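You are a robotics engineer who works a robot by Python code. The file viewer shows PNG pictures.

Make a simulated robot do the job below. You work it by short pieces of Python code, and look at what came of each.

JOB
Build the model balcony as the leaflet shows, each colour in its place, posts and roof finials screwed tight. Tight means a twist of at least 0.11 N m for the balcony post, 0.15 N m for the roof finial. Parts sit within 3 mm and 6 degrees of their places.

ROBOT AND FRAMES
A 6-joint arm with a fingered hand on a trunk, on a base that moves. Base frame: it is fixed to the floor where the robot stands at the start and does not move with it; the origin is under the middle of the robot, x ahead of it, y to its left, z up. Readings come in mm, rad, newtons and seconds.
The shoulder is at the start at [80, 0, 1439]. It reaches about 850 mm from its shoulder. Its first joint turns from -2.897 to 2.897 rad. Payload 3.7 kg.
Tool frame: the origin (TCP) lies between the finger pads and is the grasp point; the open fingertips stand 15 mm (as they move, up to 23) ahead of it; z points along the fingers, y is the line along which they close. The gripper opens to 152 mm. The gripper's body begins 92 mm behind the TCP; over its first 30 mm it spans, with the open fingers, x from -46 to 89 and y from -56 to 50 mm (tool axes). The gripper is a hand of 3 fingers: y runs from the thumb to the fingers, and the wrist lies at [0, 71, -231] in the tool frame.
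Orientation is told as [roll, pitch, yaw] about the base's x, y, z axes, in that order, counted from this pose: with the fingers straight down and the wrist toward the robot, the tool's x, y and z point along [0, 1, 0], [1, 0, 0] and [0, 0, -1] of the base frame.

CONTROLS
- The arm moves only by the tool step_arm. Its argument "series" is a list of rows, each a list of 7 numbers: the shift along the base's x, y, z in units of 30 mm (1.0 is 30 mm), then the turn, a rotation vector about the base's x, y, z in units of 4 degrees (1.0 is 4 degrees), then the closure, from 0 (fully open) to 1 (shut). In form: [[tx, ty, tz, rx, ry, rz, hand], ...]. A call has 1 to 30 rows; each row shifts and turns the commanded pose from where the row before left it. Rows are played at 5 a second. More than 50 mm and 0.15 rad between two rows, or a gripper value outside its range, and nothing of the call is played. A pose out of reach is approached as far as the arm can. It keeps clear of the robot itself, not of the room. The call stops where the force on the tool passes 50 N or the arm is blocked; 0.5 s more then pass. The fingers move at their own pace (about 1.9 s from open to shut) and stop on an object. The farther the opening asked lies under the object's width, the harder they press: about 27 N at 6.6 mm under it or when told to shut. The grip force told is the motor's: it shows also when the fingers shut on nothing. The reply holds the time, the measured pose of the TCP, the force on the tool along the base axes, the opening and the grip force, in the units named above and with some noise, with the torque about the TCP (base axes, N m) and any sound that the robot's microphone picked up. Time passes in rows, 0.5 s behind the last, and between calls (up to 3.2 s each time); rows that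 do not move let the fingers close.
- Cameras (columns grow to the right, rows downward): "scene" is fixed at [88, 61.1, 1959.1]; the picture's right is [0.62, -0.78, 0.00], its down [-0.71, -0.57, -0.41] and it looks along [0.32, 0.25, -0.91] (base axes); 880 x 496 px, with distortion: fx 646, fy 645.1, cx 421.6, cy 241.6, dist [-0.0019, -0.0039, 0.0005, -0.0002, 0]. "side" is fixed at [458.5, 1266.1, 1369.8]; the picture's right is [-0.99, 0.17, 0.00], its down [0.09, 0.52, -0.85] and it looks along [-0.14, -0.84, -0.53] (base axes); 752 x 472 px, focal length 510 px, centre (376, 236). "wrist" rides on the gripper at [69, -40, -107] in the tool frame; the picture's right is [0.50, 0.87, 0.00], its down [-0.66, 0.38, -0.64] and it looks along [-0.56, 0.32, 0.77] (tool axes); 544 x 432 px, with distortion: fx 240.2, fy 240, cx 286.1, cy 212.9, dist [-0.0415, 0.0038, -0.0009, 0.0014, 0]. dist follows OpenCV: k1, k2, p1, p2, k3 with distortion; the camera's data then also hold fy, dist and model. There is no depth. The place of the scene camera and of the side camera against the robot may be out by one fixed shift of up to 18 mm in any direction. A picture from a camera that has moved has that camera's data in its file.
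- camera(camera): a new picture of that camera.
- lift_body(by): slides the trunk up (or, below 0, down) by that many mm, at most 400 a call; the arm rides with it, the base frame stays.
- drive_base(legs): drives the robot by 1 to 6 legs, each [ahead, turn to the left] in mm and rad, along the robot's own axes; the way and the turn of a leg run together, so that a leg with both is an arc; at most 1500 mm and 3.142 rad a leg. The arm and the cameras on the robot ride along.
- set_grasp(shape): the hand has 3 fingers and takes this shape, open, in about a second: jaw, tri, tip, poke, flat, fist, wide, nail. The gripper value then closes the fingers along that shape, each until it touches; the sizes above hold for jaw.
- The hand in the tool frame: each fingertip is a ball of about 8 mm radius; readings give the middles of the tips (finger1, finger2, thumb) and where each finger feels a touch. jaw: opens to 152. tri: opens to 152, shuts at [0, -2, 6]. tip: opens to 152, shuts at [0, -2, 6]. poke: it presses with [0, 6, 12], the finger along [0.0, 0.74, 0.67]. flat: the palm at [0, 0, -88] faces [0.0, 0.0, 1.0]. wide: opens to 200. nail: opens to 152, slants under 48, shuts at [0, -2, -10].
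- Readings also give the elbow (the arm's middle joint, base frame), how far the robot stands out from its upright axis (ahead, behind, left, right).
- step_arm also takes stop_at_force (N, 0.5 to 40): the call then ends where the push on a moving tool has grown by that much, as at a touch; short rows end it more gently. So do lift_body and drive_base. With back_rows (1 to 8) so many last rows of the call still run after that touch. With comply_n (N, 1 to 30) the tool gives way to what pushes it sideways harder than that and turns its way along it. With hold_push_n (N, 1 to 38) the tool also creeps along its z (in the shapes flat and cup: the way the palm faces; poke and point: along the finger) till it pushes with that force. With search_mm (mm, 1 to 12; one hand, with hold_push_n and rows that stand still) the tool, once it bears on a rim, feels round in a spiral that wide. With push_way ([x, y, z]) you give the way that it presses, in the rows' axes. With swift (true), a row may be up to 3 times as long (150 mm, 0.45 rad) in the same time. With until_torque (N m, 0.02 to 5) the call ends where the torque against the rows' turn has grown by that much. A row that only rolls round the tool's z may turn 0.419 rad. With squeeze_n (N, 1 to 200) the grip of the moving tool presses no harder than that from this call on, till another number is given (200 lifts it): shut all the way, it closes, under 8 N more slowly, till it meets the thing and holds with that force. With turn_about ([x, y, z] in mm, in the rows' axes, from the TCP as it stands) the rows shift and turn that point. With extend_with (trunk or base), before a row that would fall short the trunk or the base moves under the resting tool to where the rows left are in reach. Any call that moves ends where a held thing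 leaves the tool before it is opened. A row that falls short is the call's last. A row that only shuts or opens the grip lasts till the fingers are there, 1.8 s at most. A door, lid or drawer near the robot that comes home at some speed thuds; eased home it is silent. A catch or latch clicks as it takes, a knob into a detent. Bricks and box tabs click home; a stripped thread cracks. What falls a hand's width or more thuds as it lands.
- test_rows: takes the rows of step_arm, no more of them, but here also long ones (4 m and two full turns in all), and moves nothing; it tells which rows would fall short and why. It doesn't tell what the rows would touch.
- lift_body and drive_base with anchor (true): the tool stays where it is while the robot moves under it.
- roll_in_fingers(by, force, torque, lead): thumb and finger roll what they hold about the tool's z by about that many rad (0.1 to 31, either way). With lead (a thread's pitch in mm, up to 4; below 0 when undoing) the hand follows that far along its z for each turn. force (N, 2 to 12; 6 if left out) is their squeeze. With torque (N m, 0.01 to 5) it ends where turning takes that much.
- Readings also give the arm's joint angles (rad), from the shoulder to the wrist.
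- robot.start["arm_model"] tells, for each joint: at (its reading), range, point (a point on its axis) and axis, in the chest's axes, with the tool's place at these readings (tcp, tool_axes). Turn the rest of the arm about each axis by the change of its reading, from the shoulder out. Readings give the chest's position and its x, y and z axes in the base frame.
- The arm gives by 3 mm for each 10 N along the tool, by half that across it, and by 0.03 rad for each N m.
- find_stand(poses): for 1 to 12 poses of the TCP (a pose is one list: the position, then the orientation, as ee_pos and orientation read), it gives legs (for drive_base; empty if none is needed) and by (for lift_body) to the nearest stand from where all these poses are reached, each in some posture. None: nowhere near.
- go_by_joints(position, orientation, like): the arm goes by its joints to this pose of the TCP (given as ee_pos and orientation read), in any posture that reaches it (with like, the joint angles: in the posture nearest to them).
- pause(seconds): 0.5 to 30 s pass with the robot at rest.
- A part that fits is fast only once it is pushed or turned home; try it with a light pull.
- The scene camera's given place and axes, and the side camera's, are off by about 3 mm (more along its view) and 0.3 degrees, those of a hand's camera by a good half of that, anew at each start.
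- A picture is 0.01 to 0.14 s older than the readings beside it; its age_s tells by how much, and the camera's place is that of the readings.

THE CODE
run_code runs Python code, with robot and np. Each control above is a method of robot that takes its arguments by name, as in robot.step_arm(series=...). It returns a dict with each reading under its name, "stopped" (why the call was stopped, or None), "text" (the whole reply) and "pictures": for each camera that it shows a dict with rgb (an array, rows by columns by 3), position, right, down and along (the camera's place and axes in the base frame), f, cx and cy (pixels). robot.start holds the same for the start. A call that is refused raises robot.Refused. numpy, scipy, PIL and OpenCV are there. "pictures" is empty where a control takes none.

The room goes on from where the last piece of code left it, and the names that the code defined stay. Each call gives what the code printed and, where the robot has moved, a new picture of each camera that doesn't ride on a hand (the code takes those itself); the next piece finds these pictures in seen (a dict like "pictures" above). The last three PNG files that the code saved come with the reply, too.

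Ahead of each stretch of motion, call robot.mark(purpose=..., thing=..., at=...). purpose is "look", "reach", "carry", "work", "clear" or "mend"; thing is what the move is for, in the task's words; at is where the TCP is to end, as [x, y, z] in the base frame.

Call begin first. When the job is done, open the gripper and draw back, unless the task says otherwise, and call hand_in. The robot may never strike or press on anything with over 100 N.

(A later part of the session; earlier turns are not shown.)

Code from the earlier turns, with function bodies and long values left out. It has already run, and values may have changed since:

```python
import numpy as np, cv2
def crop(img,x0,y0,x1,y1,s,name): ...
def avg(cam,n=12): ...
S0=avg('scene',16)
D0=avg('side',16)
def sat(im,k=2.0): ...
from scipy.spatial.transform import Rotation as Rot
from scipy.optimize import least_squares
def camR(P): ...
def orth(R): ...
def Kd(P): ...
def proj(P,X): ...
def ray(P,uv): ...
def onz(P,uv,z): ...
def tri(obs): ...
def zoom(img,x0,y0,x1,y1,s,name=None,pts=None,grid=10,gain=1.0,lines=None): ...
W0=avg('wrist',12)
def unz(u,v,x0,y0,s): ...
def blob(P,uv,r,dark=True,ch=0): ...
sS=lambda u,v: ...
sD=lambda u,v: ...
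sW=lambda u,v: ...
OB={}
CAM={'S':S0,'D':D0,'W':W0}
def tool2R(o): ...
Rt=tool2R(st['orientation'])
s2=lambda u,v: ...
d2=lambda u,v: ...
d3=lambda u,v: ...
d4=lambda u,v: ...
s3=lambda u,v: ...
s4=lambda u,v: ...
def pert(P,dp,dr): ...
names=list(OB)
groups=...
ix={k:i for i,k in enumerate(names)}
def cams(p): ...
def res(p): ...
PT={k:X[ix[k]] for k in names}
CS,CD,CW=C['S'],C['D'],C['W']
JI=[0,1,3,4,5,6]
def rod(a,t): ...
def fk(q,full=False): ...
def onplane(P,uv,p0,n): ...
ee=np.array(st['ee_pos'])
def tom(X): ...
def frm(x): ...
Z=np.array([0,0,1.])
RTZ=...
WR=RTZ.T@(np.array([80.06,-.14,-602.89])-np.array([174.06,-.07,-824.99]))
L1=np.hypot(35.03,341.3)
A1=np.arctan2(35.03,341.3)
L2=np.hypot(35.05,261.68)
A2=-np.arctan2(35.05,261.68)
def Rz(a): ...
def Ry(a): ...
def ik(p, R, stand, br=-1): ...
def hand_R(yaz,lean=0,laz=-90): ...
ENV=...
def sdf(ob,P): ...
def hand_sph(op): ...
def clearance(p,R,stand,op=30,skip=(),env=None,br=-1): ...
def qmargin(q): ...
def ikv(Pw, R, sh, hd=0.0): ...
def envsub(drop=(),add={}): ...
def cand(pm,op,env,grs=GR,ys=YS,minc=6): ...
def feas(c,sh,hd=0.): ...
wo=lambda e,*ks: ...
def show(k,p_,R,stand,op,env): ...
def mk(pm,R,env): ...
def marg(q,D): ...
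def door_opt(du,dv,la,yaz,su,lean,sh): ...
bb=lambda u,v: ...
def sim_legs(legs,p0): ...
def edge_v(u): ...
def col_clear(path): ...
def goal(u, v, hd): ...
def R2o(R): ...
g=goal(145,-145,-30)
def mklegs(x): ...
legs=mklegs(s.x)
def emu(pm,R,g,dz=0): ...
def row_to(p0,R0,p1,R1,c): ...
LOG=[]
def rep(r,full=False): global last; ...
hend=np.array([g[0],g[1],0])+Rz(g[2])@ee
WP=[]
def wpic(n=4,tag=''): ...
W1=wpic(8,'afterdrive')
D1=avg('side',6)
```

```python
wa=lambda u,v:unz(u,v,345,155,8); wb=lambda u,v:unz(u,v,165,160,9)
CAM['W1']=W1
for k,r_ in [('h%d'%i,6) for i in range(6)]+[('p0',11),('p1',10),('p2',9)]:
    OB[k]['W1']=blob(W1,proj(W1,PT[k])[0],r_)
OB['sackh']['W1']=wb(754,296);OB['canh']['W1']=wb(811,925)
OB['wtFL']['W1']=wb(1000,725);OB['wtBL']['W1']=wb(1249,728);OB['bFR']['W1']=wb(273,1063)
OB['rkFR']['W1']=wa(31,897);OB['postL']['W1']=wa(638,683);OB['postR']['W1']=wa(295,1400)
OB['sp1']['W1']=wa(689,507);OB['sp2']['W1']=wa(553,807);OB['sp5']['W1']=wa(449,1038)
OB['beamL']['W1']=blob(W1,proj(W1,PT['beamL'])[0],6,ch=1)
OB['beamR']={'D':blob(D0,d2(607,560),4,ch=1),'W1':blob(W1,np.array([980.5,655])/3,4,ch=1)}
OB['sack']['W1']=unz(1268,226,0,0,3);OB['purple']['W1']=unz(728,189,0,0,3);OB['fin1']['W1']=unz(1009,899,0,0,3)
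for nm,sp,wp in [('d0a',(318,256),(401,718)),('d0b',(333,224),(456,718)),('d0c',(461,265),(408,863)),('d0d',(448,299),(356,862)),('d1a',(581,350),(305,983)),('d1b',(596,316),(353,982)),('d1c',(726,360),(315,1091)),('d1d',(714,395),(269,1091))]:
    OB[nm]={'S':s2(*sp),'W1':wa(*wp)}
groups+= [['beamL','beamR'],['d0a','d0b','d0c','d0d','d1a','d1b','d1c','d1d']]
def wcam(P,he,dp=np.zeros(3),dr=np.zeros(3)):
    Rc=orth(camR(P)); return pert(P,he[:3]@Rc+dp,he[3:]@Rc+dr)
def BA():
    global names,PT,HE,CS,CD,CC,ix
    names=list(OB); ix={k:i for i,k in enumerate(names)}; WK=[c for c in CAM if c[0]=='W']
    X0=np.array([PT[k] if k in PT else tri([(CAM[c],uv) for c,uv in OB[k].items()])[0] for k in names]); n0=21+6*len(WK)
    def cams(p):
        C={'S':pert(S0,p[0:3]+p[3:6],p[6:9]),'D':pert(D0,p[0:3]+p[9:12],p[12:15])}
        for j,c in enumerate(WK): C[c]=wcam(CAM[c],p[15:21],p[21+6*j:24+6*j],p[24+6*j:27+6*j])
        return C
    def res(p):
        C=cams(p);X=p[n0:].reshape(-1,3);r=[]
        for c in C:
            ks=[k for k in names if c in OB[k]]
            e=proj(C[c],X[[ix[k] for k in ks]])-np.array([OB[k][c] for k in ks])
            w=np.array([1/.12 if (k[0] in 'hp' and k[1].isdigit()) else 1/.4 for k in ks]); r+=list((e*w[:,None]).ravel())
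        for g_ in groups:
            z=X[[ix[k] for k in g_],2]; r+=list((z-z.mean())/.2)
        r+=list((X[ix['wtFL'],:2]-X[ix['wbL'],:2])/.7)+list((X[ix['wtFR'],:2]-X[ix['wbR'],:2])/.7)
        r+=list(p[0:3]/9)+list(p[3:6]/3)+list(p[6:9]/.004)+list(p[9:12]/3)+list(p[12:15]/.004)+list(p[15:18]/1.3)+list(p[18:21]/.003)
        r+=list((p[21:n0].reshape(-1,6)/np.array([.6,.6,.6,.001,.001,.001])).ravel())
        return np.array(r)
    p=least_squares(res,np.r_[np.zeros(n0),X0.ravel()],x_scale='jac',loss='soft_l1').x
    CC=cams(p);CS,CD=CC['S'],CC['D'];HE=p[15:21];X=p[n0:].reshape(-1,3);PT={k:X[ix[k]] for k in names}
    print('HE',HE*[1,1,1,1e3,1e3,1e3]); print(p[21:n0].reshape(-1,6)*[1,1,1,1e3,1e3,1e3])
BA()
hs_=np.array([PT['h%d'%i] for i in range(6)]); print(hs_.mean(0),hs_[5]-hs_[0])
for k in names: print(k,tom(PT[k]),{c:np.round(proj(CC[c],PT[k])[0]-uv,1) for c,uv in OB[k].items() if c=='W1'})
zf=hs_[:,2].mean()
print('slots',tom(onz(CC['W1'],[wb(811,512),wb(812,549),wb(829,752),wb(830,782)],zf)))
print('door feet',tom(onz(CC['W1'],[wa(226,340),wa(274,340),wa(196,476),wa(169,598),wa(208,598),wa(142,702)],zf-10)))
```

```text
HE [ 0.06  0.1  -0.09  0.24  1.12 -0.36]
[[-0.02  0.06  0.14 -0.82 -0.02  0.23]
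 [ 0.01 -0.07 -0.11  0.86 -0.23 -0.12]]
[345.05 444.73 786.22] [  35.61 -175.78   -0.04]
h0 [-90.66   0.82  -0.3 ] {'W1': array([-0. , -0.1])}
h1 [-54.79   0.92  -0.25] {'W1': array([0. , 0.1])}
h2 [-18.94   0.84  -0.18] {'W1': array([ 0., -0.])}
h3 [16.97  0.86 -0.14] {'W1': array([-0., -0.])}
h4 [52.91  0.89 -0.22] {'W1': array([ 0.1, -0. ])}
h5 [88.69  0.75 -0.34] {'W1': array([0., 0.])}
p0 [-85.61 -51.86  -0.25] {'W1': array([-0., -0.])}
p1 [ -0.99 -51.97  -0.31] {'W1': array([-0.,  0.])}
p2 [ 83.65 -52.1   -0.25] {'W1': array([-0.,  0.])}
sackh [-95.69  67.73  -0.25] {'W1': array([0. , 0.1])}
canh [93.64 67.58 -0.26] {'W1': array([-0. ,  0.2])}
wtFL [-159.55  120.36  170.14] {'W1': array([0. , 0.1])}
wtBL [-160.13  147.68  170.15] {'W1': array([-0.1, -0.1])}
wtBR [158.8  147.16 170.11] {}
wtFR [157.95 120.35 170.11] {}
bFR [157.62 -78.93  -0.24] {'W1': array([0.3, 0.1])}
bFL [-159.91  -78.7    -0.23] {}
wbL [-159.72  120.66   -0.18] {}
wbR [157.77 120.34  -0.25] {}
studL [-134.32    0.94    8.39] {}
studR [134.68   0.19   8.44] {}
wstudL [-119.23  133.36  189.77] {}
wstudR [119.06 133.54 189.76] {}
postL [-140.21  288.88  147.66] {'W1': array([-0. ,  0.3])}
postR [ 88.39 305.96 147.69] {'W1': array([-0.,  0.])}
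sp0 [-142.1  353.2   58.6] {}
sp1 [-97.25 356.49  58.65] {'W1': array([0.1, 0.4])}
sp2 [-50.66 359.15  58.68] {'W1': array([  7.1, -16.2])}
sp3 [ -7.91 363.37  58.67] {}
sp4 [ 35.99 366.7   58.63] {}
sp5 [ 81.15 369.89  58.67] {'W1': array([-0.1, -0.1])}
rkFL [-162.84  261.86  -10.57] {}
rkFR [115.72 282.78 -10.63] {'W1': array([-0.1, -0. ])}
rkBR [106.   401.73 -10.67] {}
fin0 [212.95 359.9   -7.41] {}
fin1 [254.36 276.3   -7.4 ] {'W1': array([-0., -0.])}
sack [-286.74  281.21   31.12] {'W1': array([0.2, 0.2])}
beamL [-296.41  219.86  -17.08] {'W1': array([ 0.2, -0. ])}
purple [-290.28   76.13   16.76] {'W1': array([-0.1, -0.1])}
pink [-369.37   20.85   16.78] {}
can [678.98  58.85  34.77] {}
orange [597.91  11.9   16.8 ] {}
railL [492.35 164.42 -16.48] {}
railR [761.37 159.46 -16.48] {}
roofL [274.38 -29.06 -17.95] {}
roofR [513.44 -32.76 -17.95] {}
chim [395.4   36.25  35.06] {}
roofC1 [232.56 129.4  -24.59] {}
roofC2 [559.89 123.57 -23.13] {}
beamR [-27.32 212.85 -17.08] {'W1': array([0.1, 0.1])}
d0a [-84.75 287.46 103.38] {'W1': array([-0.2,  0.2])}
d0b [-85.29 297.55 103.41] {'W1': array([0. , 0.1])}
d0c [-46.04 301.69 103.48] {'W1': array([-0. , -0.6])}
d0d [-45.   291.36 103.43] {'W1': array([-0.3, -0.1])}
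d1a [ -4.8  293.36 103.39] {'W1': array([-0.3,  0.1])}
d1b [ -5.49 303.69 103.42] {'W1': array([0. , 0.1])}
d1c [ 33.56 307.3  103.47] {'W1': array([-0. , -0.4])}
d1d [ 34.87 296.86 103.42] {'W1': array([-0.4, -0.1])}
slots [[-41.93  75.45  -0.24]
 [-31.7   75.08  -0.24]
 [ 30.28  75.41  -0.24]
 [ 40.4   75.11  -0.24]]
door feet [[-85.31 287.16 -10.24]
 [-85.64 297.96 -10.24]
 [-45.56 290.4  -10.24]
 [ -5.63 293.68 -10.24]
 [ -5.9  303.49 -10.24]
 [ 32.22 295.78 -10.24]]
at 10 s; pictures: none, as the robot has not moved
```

```python
OB['sp3']['W1']=OB['sp2'].pop('W1'); BA()
hs_=np.array([PT['h%d'%i] for i in range(6)]); O=hs_.mean(0); d_=(hs_[5]-hs_[0])*1+(PT['p2']-PT['p0'])+(PT['canh']-PT['sackh']); d_[2]=0; U=d_/np.linalg.norm(d_); V=np.array([-U[1],U[0],0]); MR=np.array([U,V,Z]).T
print(O,U)
PM={k:tom(v) for k,v in PT.items()}
for d in ('d0','d1'):
    c=np.mean([PM[d+x] for x in 'abcd'],0); e=PM[d+'c']+PM[d+'d']-PM[d+'a']-PM[d+'b']; print(d,c,np.degrees(np.arctan2(e[1],e[0])))
print(PM['postL'],PM['postR'],np.degrees(np.arctan2(*(PM['postR']-PM['postL'])[[1,0]])))
def cur_stand():
    ax=np.array(last['chest axes']); return (np.array(last['chest position'])+80*ax[0],np.arctan2(ax[0][1],ax[0][0]))
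def cur(): return np.array(last['ee_pos']),tool2R(last['orientation'])
def fk2(q,stand):
    sh,hd=stand; B=Rz(hd-q[0]); au=q[1]+A1; af=q[1]+q[2]+A2
    w=sh+B@np.array([L1*np.sin(au)+L2*np.sin(af),0,-L1*np.cos(au)-L2*np.cos(af)])
    R=B@Ry(-(q[1]+q[2]))@Rz(-q[3])@Ry(-q[4])@Rz(-q[5])@RTZ
    return w-R@WR,R
def ang(R0,R1): return np.linalg.norm(Rot.from_matrix(R1@R0.T).as_rotvec())
def slerp(R0,R1,t): return Rot.from_rotvec(Rot.from_matrix(R1@R0.T).as_rotvec()*t).as_matrix()@R0
from scipy.ndimage import gaussian_filter1d
def dense(wps,stand,start=None,blend=14):
    """wps: list of (p,R,mode); mode 'l' straight, 'j' joint space. returns smoothed joint path"""
    p0,R0=start or cur(); Q=[ik(p0,R0,stand)[0]]
    for p1,R1,m in wps:
        q1,_,_,D=ik(p1,R1,stand)
        if D>604: print('  !! waypoint out of reach',D)
        n=int(max(np.linalg.norm(p1-p0)/2,ang(R0,R1)/.007,np.abs(q1-Q[-1]).max()/.007 if m=='j' else 0,2)); qa=Q[-1]
        for t in np.arange(1,n+1)/n:
            Q.append(qa+(q1-qa)*t if m=='j' else ik(p0+(p1-p0)*t,slerp(R0,R1,t),stand)[0])
        p0,R0=p1,R1
    Q=np.array(Q)
    if np.abs(np.diff(Q,axis=0)).max()>.3: print('  !! joint jump',np.abs(np.diff(Q,axis=0)).max(0))
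    if blend and len(wps)>1:
        k=min(len(Q)-1,int(blend*2)); E=np.vstack([2*Q[0]-Q[k:0:-1],Q,2*Q[-1]-Q[-2:-k-2:-1]])
        Q=gaussian_filter1d(E,blend/2,axis=0,mode='nearest',truncate=k/(blend/2))[k:-k]
    return Q
def timed(Q,stand,vmax=38,wmax=.135,acc=13,vend=None):
    PR=[fk2(q,stand) for q in Q]
    ds=np.array([max(np.linalg.norm(PR[i+1][0]-PR[i][0]),ang(PR[i][1],PR[i+1][1])*vmax/wmax,np.abs(Q[i+1]-Q[i]).max()*vmax/.2) for i in range(len(Q)-1)])
    s=np.r_[0,np.cumsum(ds)]; Ltot=s[-1]; ae=vend or acc
    sm=(s[1:]+s[:-1])/2; v=np.minimum(vmax,np.minimum(np.sqrt(2*acc*sm)+.5,np.sqrt(2*ae*(Ltot-sm))+.5)); t=np.r_[0,np.cumsum(ds/v)]
    n=max(1,int(np.ceil(t[-1]))); f=np.interp(np.arange(n+1)/n*t[-1],t,np.arange(len(Q)))
    return np.array([[np.interp(x,np.arange(len(Q)),Q[:,j]) for j in range(6)] for x in f])
def chk(Q,stand,env,op,held=None,step=3):
    best={}
    for i in list(range(0,len(Q),step))+[len(Q)-1]:
        p,R=fk2(Q[i],stand); o_=op(i/(len(Q)-1)) if callable(op) else op
        out=clearance(p,R,stand,o_,env=env)[2]
        if held is not None:
            P=tom(p+held[:,:3]@R.T); out=out+[(round(float((sdf(ob,P)-held[:,3]).min()),1),k,'held') for k,ob in env.items()]
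        for d,k,part in out:
            if (k,part) not in best or d<best[k,part][0]: best[k,part]=(float(d),round(i/(len(Q)-1),2))
    L=sorted((v[0],k[0],k[1],v[1]) for k,v in best.items())
    print('  clear:',L[:6]); print('  q min',Q.min(0),'max',Q.max(0),'margin %.2f'%min(qmargin(q) for q in Q))
    return L
OPEN=[0,152.2]; CL=[0.]
def cval(w): return float(np.clip(1-w/152.,0,1))
def mkrows(Qt,stand,c):
    PR=[fk2(q,stand) for q in Qt]; n=len(PR)-1
    return [[float(x) for x in row_to(*PR[i],*PR[i+1],c((i+1)/n) if callable(c) else c)] for i in range(n)]
def play(rows,**kw):
    n=len(rows); k=int(np.ceil(n/30)); r=None
    for ch in np.array_split(np.arange(n),k):
        r=robot.step_arm(series=[rows[i] for i in ch],**kw); CL[0]=rows[ch[-1]][6]; rep(r)
        if r['stopped']: break
    return r
def mark(pu,th,p): robot.mark(purpose=pu,thing=th,at=[float(x) for x in p])
def Rm(az): return np.array([np.cos(np.radians(az)),np.sin(np.radians(az)),0])
RKD=4.25
def door_grasp(d,lean=24,shift=4.,zt=9.):
    c=np.mean([PM[d+x] for x in 'abcd'],0)
    R=hand_R(RKD-30,lean,180+RKD)
    # lone finger on the front face: plate centre lies r/4 toward it
    pm=c+Rm(RKD+180)*shift+Rm(RKD+90)*4.3; pm[2]=c[2]-zt
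    return frm(pm),R
pg,Rg=door_grasp('d1'); stand=cur_stand(); print(tom(stand[0]),stand[1])
ph=pg+Z*45
p0,R0=cur()
Q=dense([(frm([-110,225,250]),slerp(R0,Rg,.55),'j'),(ph+Z*25,Rg,'j'),(ph,Rg,'l')],stand,blend=24)
opf=lambda t:152+(30-152)*min(1,t/.7)
chk(Q,stand,ENV,opf); Qt=timed(Q,stand); rows=mkrows(Qt,stand,lambda t:cval(30)*min(1,t/.6)); print(len(rows)); print(robot.test_rows(series=rows)['text'])
```

```text
HE [ 0.06  0.11 -0.08  0.22  1.28 -0.19]
[[-0.02  0.07  0.12 -0.82 -0.    0.3 ]
 [ 0.01 -0.08 -0.09  0.85 -0.27 -0.19]]
[345.13 444.78 786.24] [ 0.2  -0.98  0.  ]
d0 [-64.54 293.54 103.76] 5.861096365807735
d1 [ 15.25 299.39 103.76] 5.2121477864296155
[-139.45  287.92  147.87] [ 89.11 305.2  147.91] 4.322707146135578
[ 143.47 -150.96  651.76] -0.2975579006996471
  clear: [(15.3, 'door1', 'fing', 1.0), (27.0, 'roomwall', 'cam', 1.0), (37.5, 'door0', 'fing', 1.0), (39.5, 'wsL', 'fing', 0.14), (43.4, 'postR', 'fing', 1.0), (43.7, 'wall', 'fing', 0.0)]
  q min [-1.32  0.47  1.25  0.09 -1.99  1.61] max [-0.88  0.67  1.6   0.75 -1.38  2.33] margin 0.01
15
every row is in reach
fingertips at the last pose, as now bent (base frame): [[705.0, 440.0, 951.0], [565.0, 470.0, 921.0], [668.0, 568.0, 892.0]]
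at 10 s; pictures: scene, side
```

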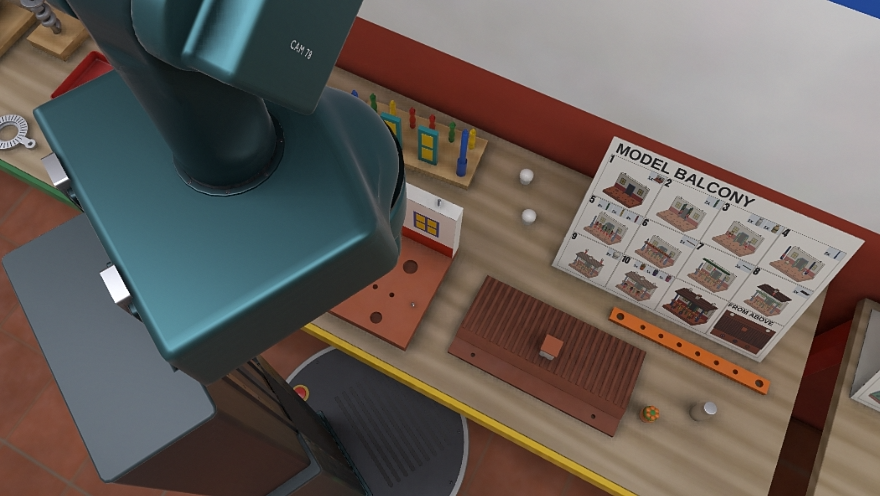

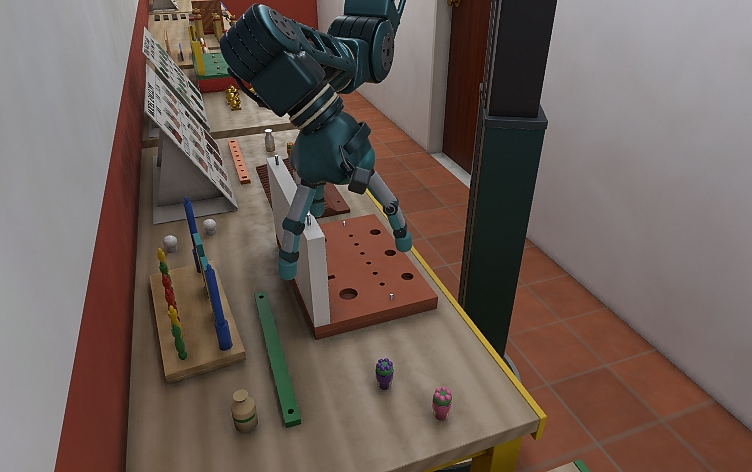

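```python
mark('reach','door leaf',pg)
play(rows); print(last['text']); print('target',ph,R2o(Rg))
W2=wpic(6,'hover d1')
zoom(W2['rgb'],0,0,544,432,3,'a.png',grid=20,pts=proj(wcam(W2,HE),[PT[k] for k in names if (PT[k]-W2['position'])@W2['along']>30]))
D1=avg('side',4); zoom(D1['rgb'],110,60,330,330,5,'b.png',pts=proj(CD,W2['ee']+W2['tips']@tool2R(W2['ori']).T))
```

```text
t 13.6 m [ 11.31 304.37 140.56] F [0.3, 1.0, 0.4] T [0.01, 0.0, -0.02] w 30.7 g 0.2 stop None
    ["joints allow a turn about the tool's z of: [0.524, -1.396]"]
time_s: 13.6
ee_pos: [645.7, 494.0, 926.8]
orientation: [0.22, -0.356, -1.865]
force: [0.3, 1.0, 0.4]
ft_torque: [0.01, 0.0, -0.02]
gripper_width: 30.7
grasp_force: 0.2
shape: tip
fingertips: [[19.6, 12.1, 6.5], [-19.8, 11.9, 5.4], [-0.2, -22.7, 5.7]]
joint angles: [-0.874, 0.466, 0.0, 1.29, 0.096, -1.377, 2.328]
elbow: [382.0, 377.4, 1150.2]
joints allow a turn about the tool's z of: [0.524, -1.396]
trunk travel left (down, up): [-799.0, 41.0]
robot x, y, heading: [152.0, 300.4, -0.298]
stands out: [483.0, 268.0, 440.0, 304.0]
chest position: [149.1, 298.0, 1438.0]
chest axes: [[0.9564, -0.292, 0.0001], [0.292, 0.9564, -0.0003], [0.0, 0.0003, 1.0]]
target [644.66 494.16 926.  ] [ 0.22 -0.36 -1.86]
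at 14 s; pictures: scene, side, a.png, b.png
```

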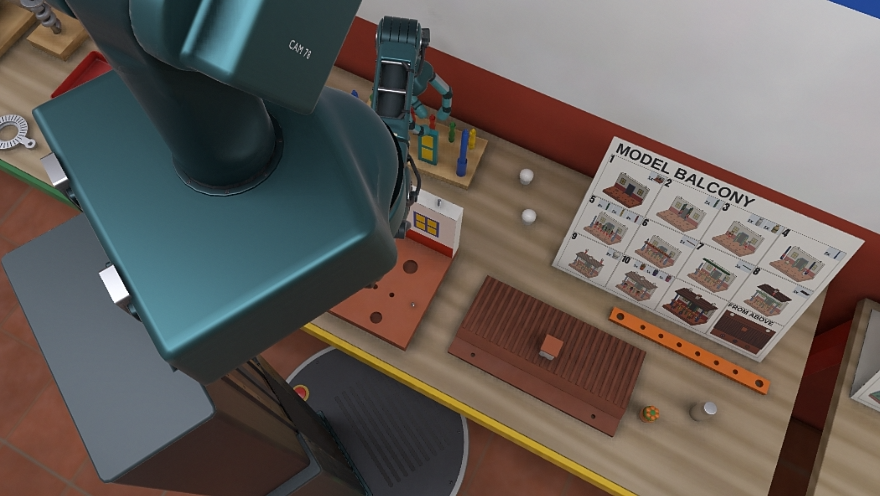

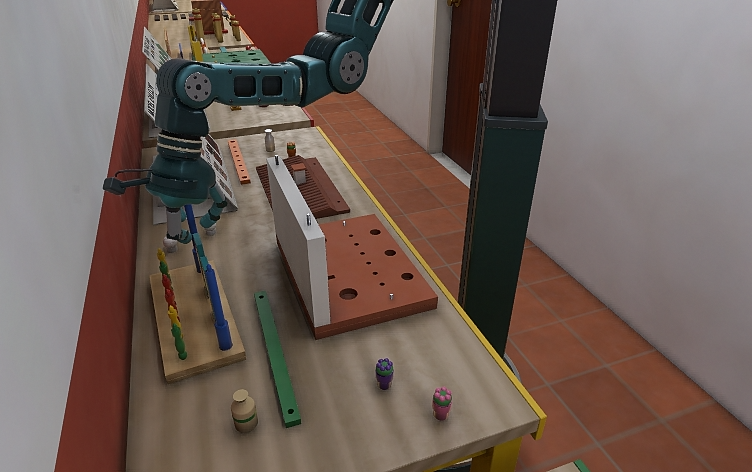

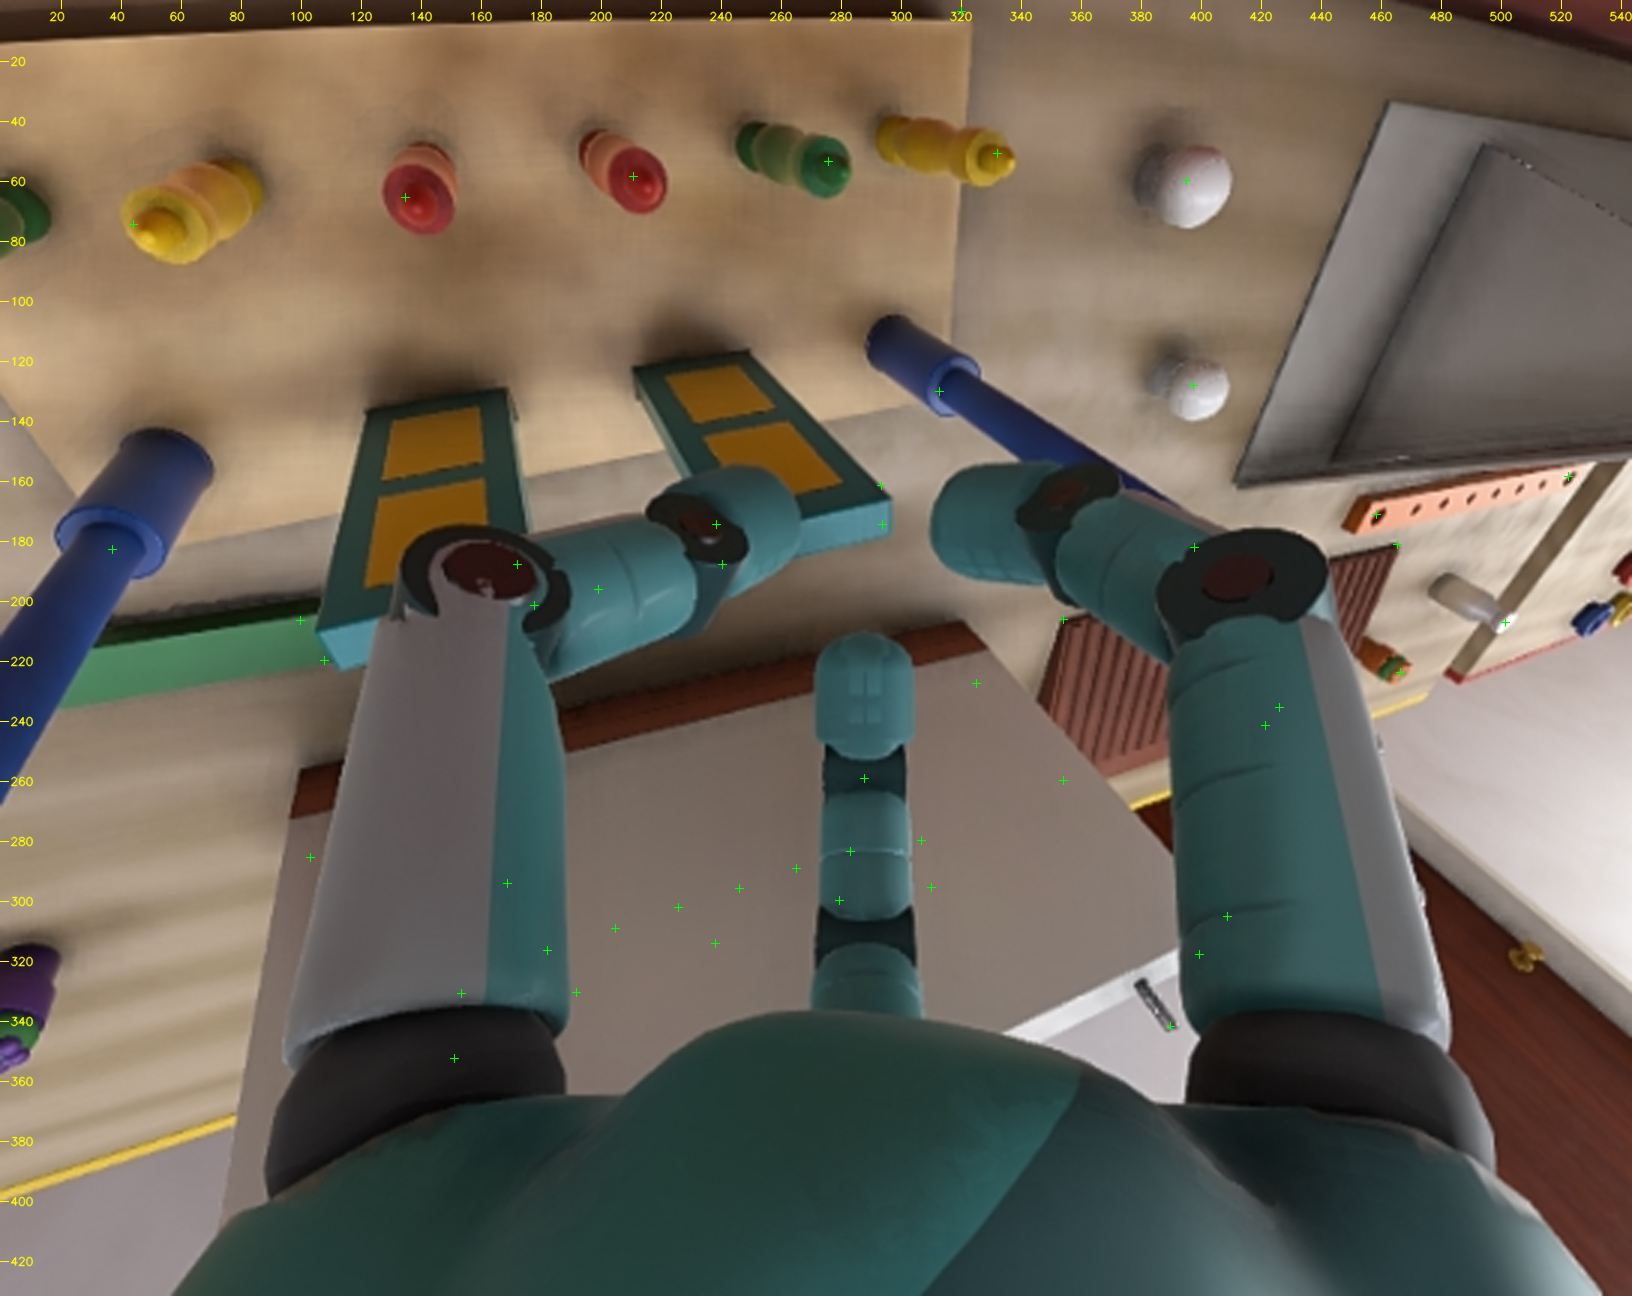

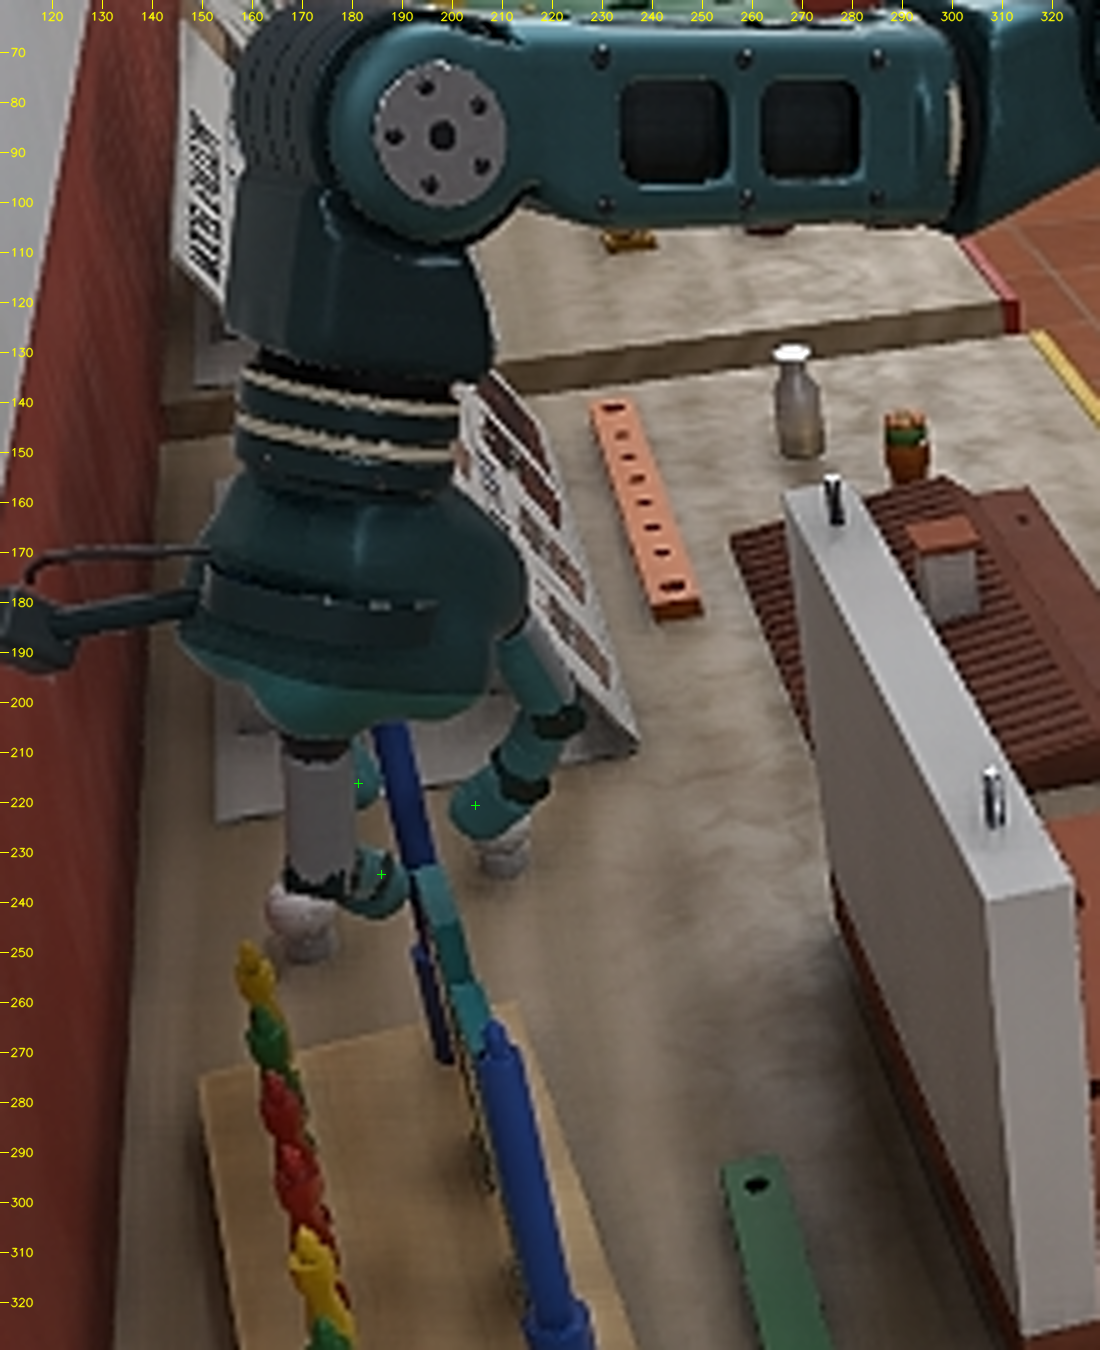

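```python
z3=lambda u,v:unz(u,v,0,0,3)
CAM['W2']=W2
for k,uv in {'sp1':(146,233),'sp2':(421,208),'sp3':(646,187),'sp4':(836,171),'sp5':(1004,161),'fin0':(1188,186),'fin1':(1197,390),'d0b':(315,629),'d0a':(339,671),'d1c':(892,496),'d1d':(891,536),'railL':(1377,517),'railR':(1569,478),'can':(1506,621),'wstudR':(1171,1026),'roofC1':(1065,621),'rkBR':(972,20)}.items(): OB[k]['W2']=z3(*uv)
import inspect
SIGP=[1.5,.002]
def BA(show=()):
    global names,PT,HE,CS,CD,CC,ix
    names=list(OB); ix={k:i for i,k in enumerate(names)}; WK=[c for c in CAM if c[0]=='W']
    X0=np.array([PT[k] if k in PT else tri([(CAM[c],uv) for c,uv in OB[k].items()])[0] for k in names]); n0=21+6*len(WK)
    def cams(p):
        C={'S':pert(S0,p[0:3]+p[3:6],p[6:9]),'D':pert(D0,p[0:3]+p[9:12],p[12:15])}
        for j,c in enumerate(WK): C[c]=wcam(CAM[c],p[15:21],p[21+6*j:24+6*j],p[24+6*j:27+6*j])
        return C
    def res(p):
        C=cams(p);X=p[n0:].reshape(-1,3);r=[]
        for c in C:
            ks=[k for k in names if c in OB[k]]
            e=proj(C[c],X[[ix[k] for k in ks]])-np.array([OB[k][c] for k in ks])
            w=np.array([1/.12 if (k[0] in 'hp' and k[1].isdigit()) else 1/.5 for k in ks]); r+=list((e*w[:,None]).ravel())
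        for g_ in groups:
            z=X[[ix[k] for k in g_],2]; r+=list((z-z.mean())/.2)
        r+=list((X[ix['wtFL'],:2]-X[ix['wbL'],:2])/.7)+list((X[ix['wtFR'],:2]-X[ix['wbR'],:2])/.7)
        r+=list(p[0:3]/9)+list(p[3:6]/3)+list(p[6:9]/.004)+list(p[9:12]/3)+list(p[12:15]/.004)+list(p[15:18]/2)+list(p[18:21]/.003)
        r+=list((p[21:n0].reshape(-1,6)/np.repeat(SIGP,3)).ravel())
        return np.array(r)
    p=least_squares(res,np.r_[np.zeros(n0),X0.ravel()],x_scale='jac',loss='soft_l1').x
    CC=cams(p);CS,CD=CC['S'],CC['D'];HE=p[15:21];X=p[n0:].reshape(-1,3);PT={k:X[ix[k]] for k in names}
    print('HE',HE*[1,1,1,1e3,1e3,1e3]); print(p[21:n0].reshape(-1,6)*[1,1,1,1e3,1e3,1e3])
    print('O shift',tom(np.mean([PT['h%d'%i] for i in range(6)],0)))
    for c in show: print(c,{k:list(np.round(proj(CC[c],PT[k])[0]-OB[k][c],1).tolist()) for k in names if c in OB[k]})
BA(['W2'])
for c in ('W','W1','W2'):
    P=CAM[c]; e_=P.get('ee',ee); R_=tool2R(P['ori']) if 'ori' in P else Rt
    print(c,'cam in tool: reported',(P['position']-e_)@R_,'fitted',(CC[c]['position']-e_)@R_)
# finger pins in the tool frame
Rc_t=orth(camR(W2)@tool2R(W2['ori'])); print(Rc_t)
CT=dict(W2); CT['position']=np.array([69,-40,-107.]); CT['right'],CT['down'],CT['along']=Rc_t
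def fin(uv,az,off):
    e=np.array([np.cos(np.radians(az)),np.sin(np.radians(az)),0]); n=np.cross(Z,e); 
    if n@CT['position']<0: n=-n
    X=onplane(CT,uv,n*off,n); return np.array([X@e,X[2]])
print('closed30 f1',[fin(z3(*uv),30,o) for uv,o in [((1237,576),10),((1066,494),9),((932,520),0),((1327,570),10),((1160,590),10),((1450,1030),5),((1180,1000),0)]])
print('closed30 th',[fin(z3(*uv),270,o) for uv,o in [((487,569),10),((697,523),9),((801,515),0),((401,570),10),((571,590),10),((284,1050),5),((569,1000),0)]])
print('open f1',[fin(z3(*uv),30,o) for uv,o in [((1430,557),10),((1371,383),9)]],'th',[fin(z3(*uv),270,o) for uv,o in [((316,551),10),((365,383),9)]])
print(proj(CT,W2['tips'])*3+1)
```

```text
HE [-1.25  0.19 -0.5  -0.51  1.25 -0.26]
[[-0.02  0.28  0.13 -1.18  0.38  0.14]
 [-0.3  -0.7   0.18  1.69 -1.06 -0.35]
 [ 0.32  0.35 -0.13 -0.15  0.83  0.33]]
O shift [ 0.34 -1.46  0.61]
W2 {'wstudR': [0.3, 0.2], 'sp1': [0.1, 0.1], 'sp2': [-0.0, 0.0], 'sp3': [-0.1, -0.1], 'sp4': [0.0, 0.0], 'sp5': [0.1, 0.1], 'rkBR': [-0.3, -0.0], 'fin0': [0.3, 0.1], 'fin1': [-0.2, -0.3], 'can': [-0.1, 0.4], 'railL': [0.1, -0.2], 'railR': [-0.0, 0.1], 'roofC1': [0.1, -0.0], 'd0a': [-0.0, -0.0], 'd0b': [-0.0, 0.1], 'd1c': [-0.1, -0.2], 'd1d': [-0.0, -0.1]}
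W cam in tool: reported [  67.46  -39.67 -105.8 ] fitted [  67.27  -40.86 -106.44]
W1 cam in tool: reported [  69.82  -39.26 -106.71] fitted [  68.59  -40.5  -107.4 ]
W2 cam in tool: reported [  69.85  -39.08 -107.06] fitted [  69.59  -40.7  -107.55]
[[ 0.5   0.87  0.  ]
 [-0.66  0.38 -0.64]
 [-0.56  0.32  0.76]]
closed30 f1 [array([ 52.89, -43.26]), array([ 40.2, -12. ]), array([15.93, 14.09]), array([ 60.27, -47.42]), array([ 45.26, -40.64]), array([ 49.12, -88.01]), array([ 32.01, -80.1 ])]
closed30 th [array([ 53.29, -42.2 ]), array([ 33.23, -14.44]), array([13.61, 17.98]), array([ 60.06, -47.26]), array([ 44.49, -40.12]), array([ 48.12, -89.26]), array([ 29.94, -79.72])]
open f1 [array([ 68.06, -50.84]), array([ 79.17, -18.48])] th [array([ 67.22, -49.15]), array([ 78.49, -17.29])]
[[971.83 527.4 ]
 [862.28 669.25]
 [751.57 528.56]]
at 14 s; pictures: none, as the robot has not moved
```

```python
def setframe():
    global O,U,V,MR,PM
    hs_=np.array([PT['h%d'%i] for i in range(6)]); O=hs_.mean(0); d_=(hs_[5]-hs_[0])+(PT['p2']-PT['p0'])+(PT['canh']-PT['sackh']); d_[2]=0; U=d_/np.linalg.norm(d_); V=np.array([-U[1],U[0],0]); MR=np.array([U,V,Z]).T
    PM={k:tom(v) for k,v in PT.items()}
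setframe(); print(O,U)
def hand_sph(op):
    S=[];T=[]; r=op/2+8
    k1=np.array([np.interp(r,[8,23,45,84],[47,53,60,68]),np.interp(r,[8,23,84],[-42,-43,-50])])
    k2=np.array([np.interp(r,[8,23,45,84],[24,37,54,79]),np.interp(r,[8,23,84],[-12,-13,-18])])
    pts=np.array([[r,6],k2,k1,[39,-92]])
    for az in (30,150,270):
        c,s=np.cos(np.radians(az)),np.sin(np.radians(az))
        for a,b,n,rr in ((0,1,3,9.7),(1,2,4,10.5),(2,3,5,12.5)):
            for t in np.arange(n)/n:
                q=pts[a]*(1-t)+pts[b]*t; S.append([q[0]*c,q[0]*s,q[1],rr]);T.append('fing')
        S.append([37*c,37*s,-107,19]);T.append('palm')
    for az in range(0,360,30):
        S.append([30*np.cos(np.radians(az)),30*np.sin(np.radians(az)),-106,17]);T.append('palm')
    S+=[[0,0,-105,17],[0,5,-130,42],[0,15,-160,38],[0,40,-192,46],[0,71,-231,60]];T+=['palm','palm','wr','wr','wr']
    S+=[[76,-44,-117,19],[55,-32,-120,12]];T+=['cam','cam']
    return np.array(S),T
stand=cur_stand()
for d in ('d0','d1'):
    c=np.mean([PM[d+x] for x in 'abcd'],0); e=PM[d+'c']+PM[d+'d']-PM[d+'a']-PM[d+'b']; print(d,c,np.degrees(np.arctan2(e[1],e[0])),PM[d+'b']-PM[d+'a'],PM[d+'c']-PM[d+'d'])
print(PM['postL'],PM['postR'],[PM['sp%d'%i] for i in range(6)])
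def door_grasp(d,yaz,la,lean=34,shift=6.9,zt=12.):
    c=np.mean([PM[d+x] for x in 'abcd'],0); R=hand_R(RKD+yaz,lean,la+RKD)
    lone_front=(round((yaz+30)/60)%2==0)
    pm=c+Rm(RKD+la)*shift+Rm(RKD+90)*(4.3 if lone_front else -4.3); pm[2]=c[2]-zt
    return frm(pm),R,c
def door_place(pg,Rg,c,su,la):
    rot=Rz(np.radians((90 if la==180 else -90)-RKD))
    return frm([su,94.8,c[2]+10])+rot@(pg-frm(c)),rot@Rg
for d,e_ in (('d1',wo(ENV,'door1')),('d0',wo(ENV,'door1','door0'))):
    for yaz,la in ((-30,180),(-90,0),(-150,0),(-90,180),(-150,180)):
        pg,Rg,c=door_grasp(d,yaz,la); show('%s %d %d'%(d,yaz,la),tom(pg),Rg,stand,28,e_)
        for su in (-35.7,35.7):
            ps,Rs=door_place(pg,Rg,c,su,la); show('   slot %d'%su,tom(ps),Rs,stand,22,e_)
```

```text
[343.76 444.16 786.86] [ 0.2  -0.98  0.  ]
d0 [-64.52 293.29 104.23] 5.890043600409533 [-0.48 10.44 -0.01] [-0.95 10.33  0.04]
d1 [ 15.34 298.83 104.25] 4.3309008345742175 [-0.71 10.35  0.02] [-0.97 10.92  0.05]
[-139.43  287.77  148.07] [ 89.08 305.03 148.09] [array([-141.5 ,  352.18,   58.92]), array([-96.84, 355.88,  58.96]), array([-51.04, 358.75,  58.98]), array([ -7.13, 362.26,  58.96]), array([ 36.34, 365.85,  58.94]), array([ 81.57, 369.16,  58.96])]
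  d1 -30 180 [-0.97  0.53  0.95 -0.1  -1.17  2.42] 569 [(11.4, 'door0', 'fing'), (30.3, 'roomwall', 'cam'), (36.2, 'sp2', 'fing')]
     slot -35 [-1.24 -0.24  2.    0.26 -1.56  1.19] 389 [(3.8, 'wall', 'fing'), (47.0, 'wsL', 'fing'), (78.4, 'floor', 'fing')]
     slot 35 [-0.94 -0.36  2.1   0.31 -1.62  0.9 ] 368 [(3.8, 'wall', 'fing'), (68.6, 'wsR', 'fing'), (78.4, 'floor', 'fing')]
    d1 -90 0 [-0.46  0.27  1.25  0.69 -0.9   2.99] 531 [(0.7, 'postR', 'palm'), (39.0, 'door0', 'fing'), (41.3, 'sp4', 'fing')]
     slot -35 [-1.66 -0.07  1.71 -0.82 -2.06 -0.43] 451 [(3.8, 'wall', 'fing'), (47.0, 'wsL', 'fing'), (78.4, 'floor', 'fing')]
     slot 35 [-1.53 -0.25  1.89 -0.85 -1.95 -0.52] 415 [(3.8, 'wall', 'fing'), (68.6, 'wsR', 'fing'), (78.4, 'floor', 'fing')]
   d1 -150 0 [-0.59  0.39  1.19 -0.04 -1.26 -1.97] 540 [(0.6, 'postR', 'palm'), (35.3, 'sp4', 'fing'), (38.1, 'sp5', 'fing')]
     slot -35 [-1.42 -0.1   1.88 -0.19 -2.05  0.43] 416 [(3.8, 'wall', 'fing'), (68.6, 'wsL', 'fing'), (78.4, 'floor', 'fing')]
     slot 35 [-1.21 -0.26  2.02 -0.25 -2.    0.22] 386 [(3.8, 'wall', 'fing'), (47.0, 'wsR', 'fing'), (78.4, 'floor', 'fing')]
  d1 -90 180 [-1.11  0.5   0.87 -0.9  -1.11 -2.51] 577 [(12.0, 'door0', 'fing'), (39.7, 'sp3', 'fing'), (41.0, 'postL', 'palm')]
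     slot -35 [-1.26 -0.44  2.01  0.26 -0.72  1.99] 387 [(3.8, 'wall', 'fing'), (61.1, 'wsL', 'cam'), (78.4, 'floor', 'fing')]
     slot 35 [-0.78 -0.54  2.07  0.69 -0.9   1.37] 375 [(3.8, 'wall', 'fing'), (47.0, 'wsR', 'fing'), (78.4, 'floor', 'fing')]
  d1 -150 180 [-1.15  0.8   0.24 -1.17 -1.6  -1.29] 649 [(11.4, 'door0', 'fing'), (36.2, 'sp2', 'fing'), (36.2, 'sp3', 'fing')]
     slot -35 [-1.69 -0.39  1.85 -1.23 -0.86 -2.02] 422 [(3.8, 'wall', 'fing'), (47.0, 'wsL', 'fing'), (78.4, 'floor', 'fing')]
     slot 35 [-1.42 -0.57  1.94 -1.27 -0.57 -2.02] 403 [(3.8, 'wall', 'fing'), (61.2, 'wsR', 'cam'), (78.4, 'floor', 'fing')]
  d0 -30 180 [-1.12  0.74  0.55 -0.17 -1.    2.61] 599 [(0.6, 'postL', 'palm'), (34.8, 'sp1', 'fing'), (36.6, 'roomwall', 'cam')]
     slot -35 [-1.24 -0.24  2.    0.26 -1.56  1.19] 389 [(3.8, 'wall', 'fing'), (47.0, 'wsL', 'fing'), (78.4, 'floor', 'fing')]
     slot 35 [-0.94 -0.36  2.1   0.31 -1.62  0.9 ] 368 [(3.8, 'wall', 'fing'), (68.6, 'wsR', 'fing'), (78.4, 'floor', 'fing')]
    d0 -90 0 [-0.67  0.27  1.25  0.54 -0.78 -3.06] 531 [(18.0, 'postR', 'cam'), (39.3, 'sp2', 'fing'), (46.4, 'sp1', 'fing')]
     slot -35 [-1.66 -0.07  1.71 -0.82 -2.06 -0.43] 451 [(3.8, 'wall', 'fing'), (47.0, 'wsL', 'fing'), (78.4, 'floor', 'fing')]
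     slot 35 [-1.53 -0.25  1.89 -0.85 -1.95 -0.52] 415 [(3.8, 'wall', 'fing'), (68.6, 'wsR', 'fing'), (78.4, 'floor', 'fing')]
   d0 -150 0 [-0.78  0.43  1.13 -0.1  -1.25 -1.77] 548 [(17.8, 'postR', 'cam'), (35.4, 'sp2', 'fing'), (36.4, 'sp3', 'fing')]
     slot -35 [-1.42 -0.1   1.88 -0.19 -2.05  0.43] 416 [(3.8, 'wall', 'fing'), (68.6, 'wsL', 'fing'), (78.4, 'floor', 'fing')]
     slot 35 [-1.21 -0.26  2.02 -0.25 -2.    0.22] 386 [(3.8, 'wall', 'fing'), (47.0, 'wsR', 'fing'), (78.4, 'floor', 'fing')]
  d0 -90 180 [-1.25  0.83  0.24 -1.03 -1.04 -2.13] 614 [(0.6, 'postL', 'palm'), (41.0, 'sp1', 'fing'), (42.7, 'sp2', 'fing')]
     slot -35 [-1.26 -0.44  2.01  0.26 -0.72  1.99] 387 [(3.8, 'wall', 'fing'), (61.1, 'wsL', 'cam'), (78.4, 'floor', 'fing')]
     slot 35 [-0.78 -0.54  2.07  0.69 -0.9   1.37] 375 [(3.8, 'wall', 'fing'), (47.0, 'wsR', 'fing'), (78.4, 'floor', 'fing')]
  d0 -150 180 [-1.27  0.84  0.24 -1.11 -1.71 -1.29] 687 [(0.6, 'postL', 'palm'), (34.8, 'sp1', 'fing'), (38.0, 'sp0', 'fing')]
     slot -35 [-1.69 -0.39  1.85 -1.23 -0.86 -2.02] 422 [(3.8, 'wall', 'fing'), (47.0, 'wsL', 'fing'), (78.4, 'floor', 'fing')]
     slot 35 [-1.42 -0.57  1.94 -1.27 -0.57 -2.02] 403 [(3.8, 'wall', 'fing'), (61.2, 'wsR', 'cam'), (78.4, 'floor', 'fing')]
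at 14 s; pictures: none, as the robot has not moved
```

```python
CAMT=np.array([69.28,-40,-107.])
a40=np.radians(40); 
RCT=np.array([[.5,np.sqrt(.75),0],[-np.sqrt(.75)*np.cos(a40),.5*np.cos(a40),-np.sin(a40)],[-np.sqrt(.75)*np.sin(a40),.5*np.sin(a40),np.cos(a40)]])
print(np.round(np.mean([orth(camR(P))@tool2R(P['ori']) for P in WP],0)-RCT,4).tolist())
def tool_of(P):
    R=orth(camR(P)).T@RCT; return P['position']-R@CAMT,R
def cur():
    P=robot.camera(camera='wrist')['pictures']['wrist']; return tool_of(P)
print(cur()[0],last['ee_pos'],R2o(cur()[1])*1000,last['orientation'])
def move(wps,c,env=None,op=None,held=None,blend=14,vmax=38,acc=13,vend=None,dry=False,tail=[],**kw):
    stand=cur_stand(); Q=dense(wps,stand,blend=blend)
    if env is not None: chk(Q,stand,env,op,held)
    rows=mkrows(timed(Q,stand,vmax=vmax,acc=acc,vend=vend),stand,c)+tail
    if dry: print(len(rows),'rows',robot.test_rows(series=rows[:30])['text'].split('\n')[0]); return rows
    return play(rows,**kw)
def still(c,n=1): return [[0,0,0,0,0,0,float(c)] for _ in range(n)]
pg,Rg,cD=door_grasp('d1',-30,180)
rows=move([(pg+Z*28,Rg,'l'),(pg,Rg,'l')],cval(38),wo(ENV,'door1'),38,blend=8,vmax=22,acc=8,dry=True)
play(rows); print(tom(cur()[0]),tom(pg),np.degrees(ang(cur()[1],Rg)))
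W3=wpic(4,'pregrasp d1'); zoom(W3['rgb'],130,60,440,330,5,'a.png',grid=20,pts=proj(wcam(W3,HE),[PT['d1'+k] for k in 'abcd']),gain=1.3)
```

```text
[[0.0007, -0.0004, 0.0021], [0.0016, 0.0013, -0.0008], [-0.0013, -0.0006, -0.0007]]
[645.76 493.15 927.41] [645.7, 494.0, 926.8] [  218.14  -356.41 -1865.28] [0.22, -0.356, -1.865]
  clear: [(12.3, 'door0', 'fing', 1.0), (25.5, 'roomwall', 'cam', 0.0), (33.5, 'sp2', 'fing', 1.0), (33.6, 'sp3', 'fing', 1.0), (40.4, 'postR', 'fing', 0.0), (40.9, 'postL', 'palm', 1.0)]
  q min [-0.97  0.47  0.95 -0.1  -1.38  2.33] max [-0.87  0.53  1.29  0.09 -1.17  2.42] margin 0.59
5 rows every row is in reach
t 15.1 m [  6.3  300.35  91.84] F [-0.2, -0.2, 0.8] T [0.01, 0.0, -0.01] w 38.9 g 0.0 stop None
    ["joints allow a turn about the tool's z of: [0.349, -0.698]"]
[  7.3  300.8   90.08] [  8.14 302.61  92.25] 0.25660193067613674
at 15 s; pictures: scene, side, a.png
```

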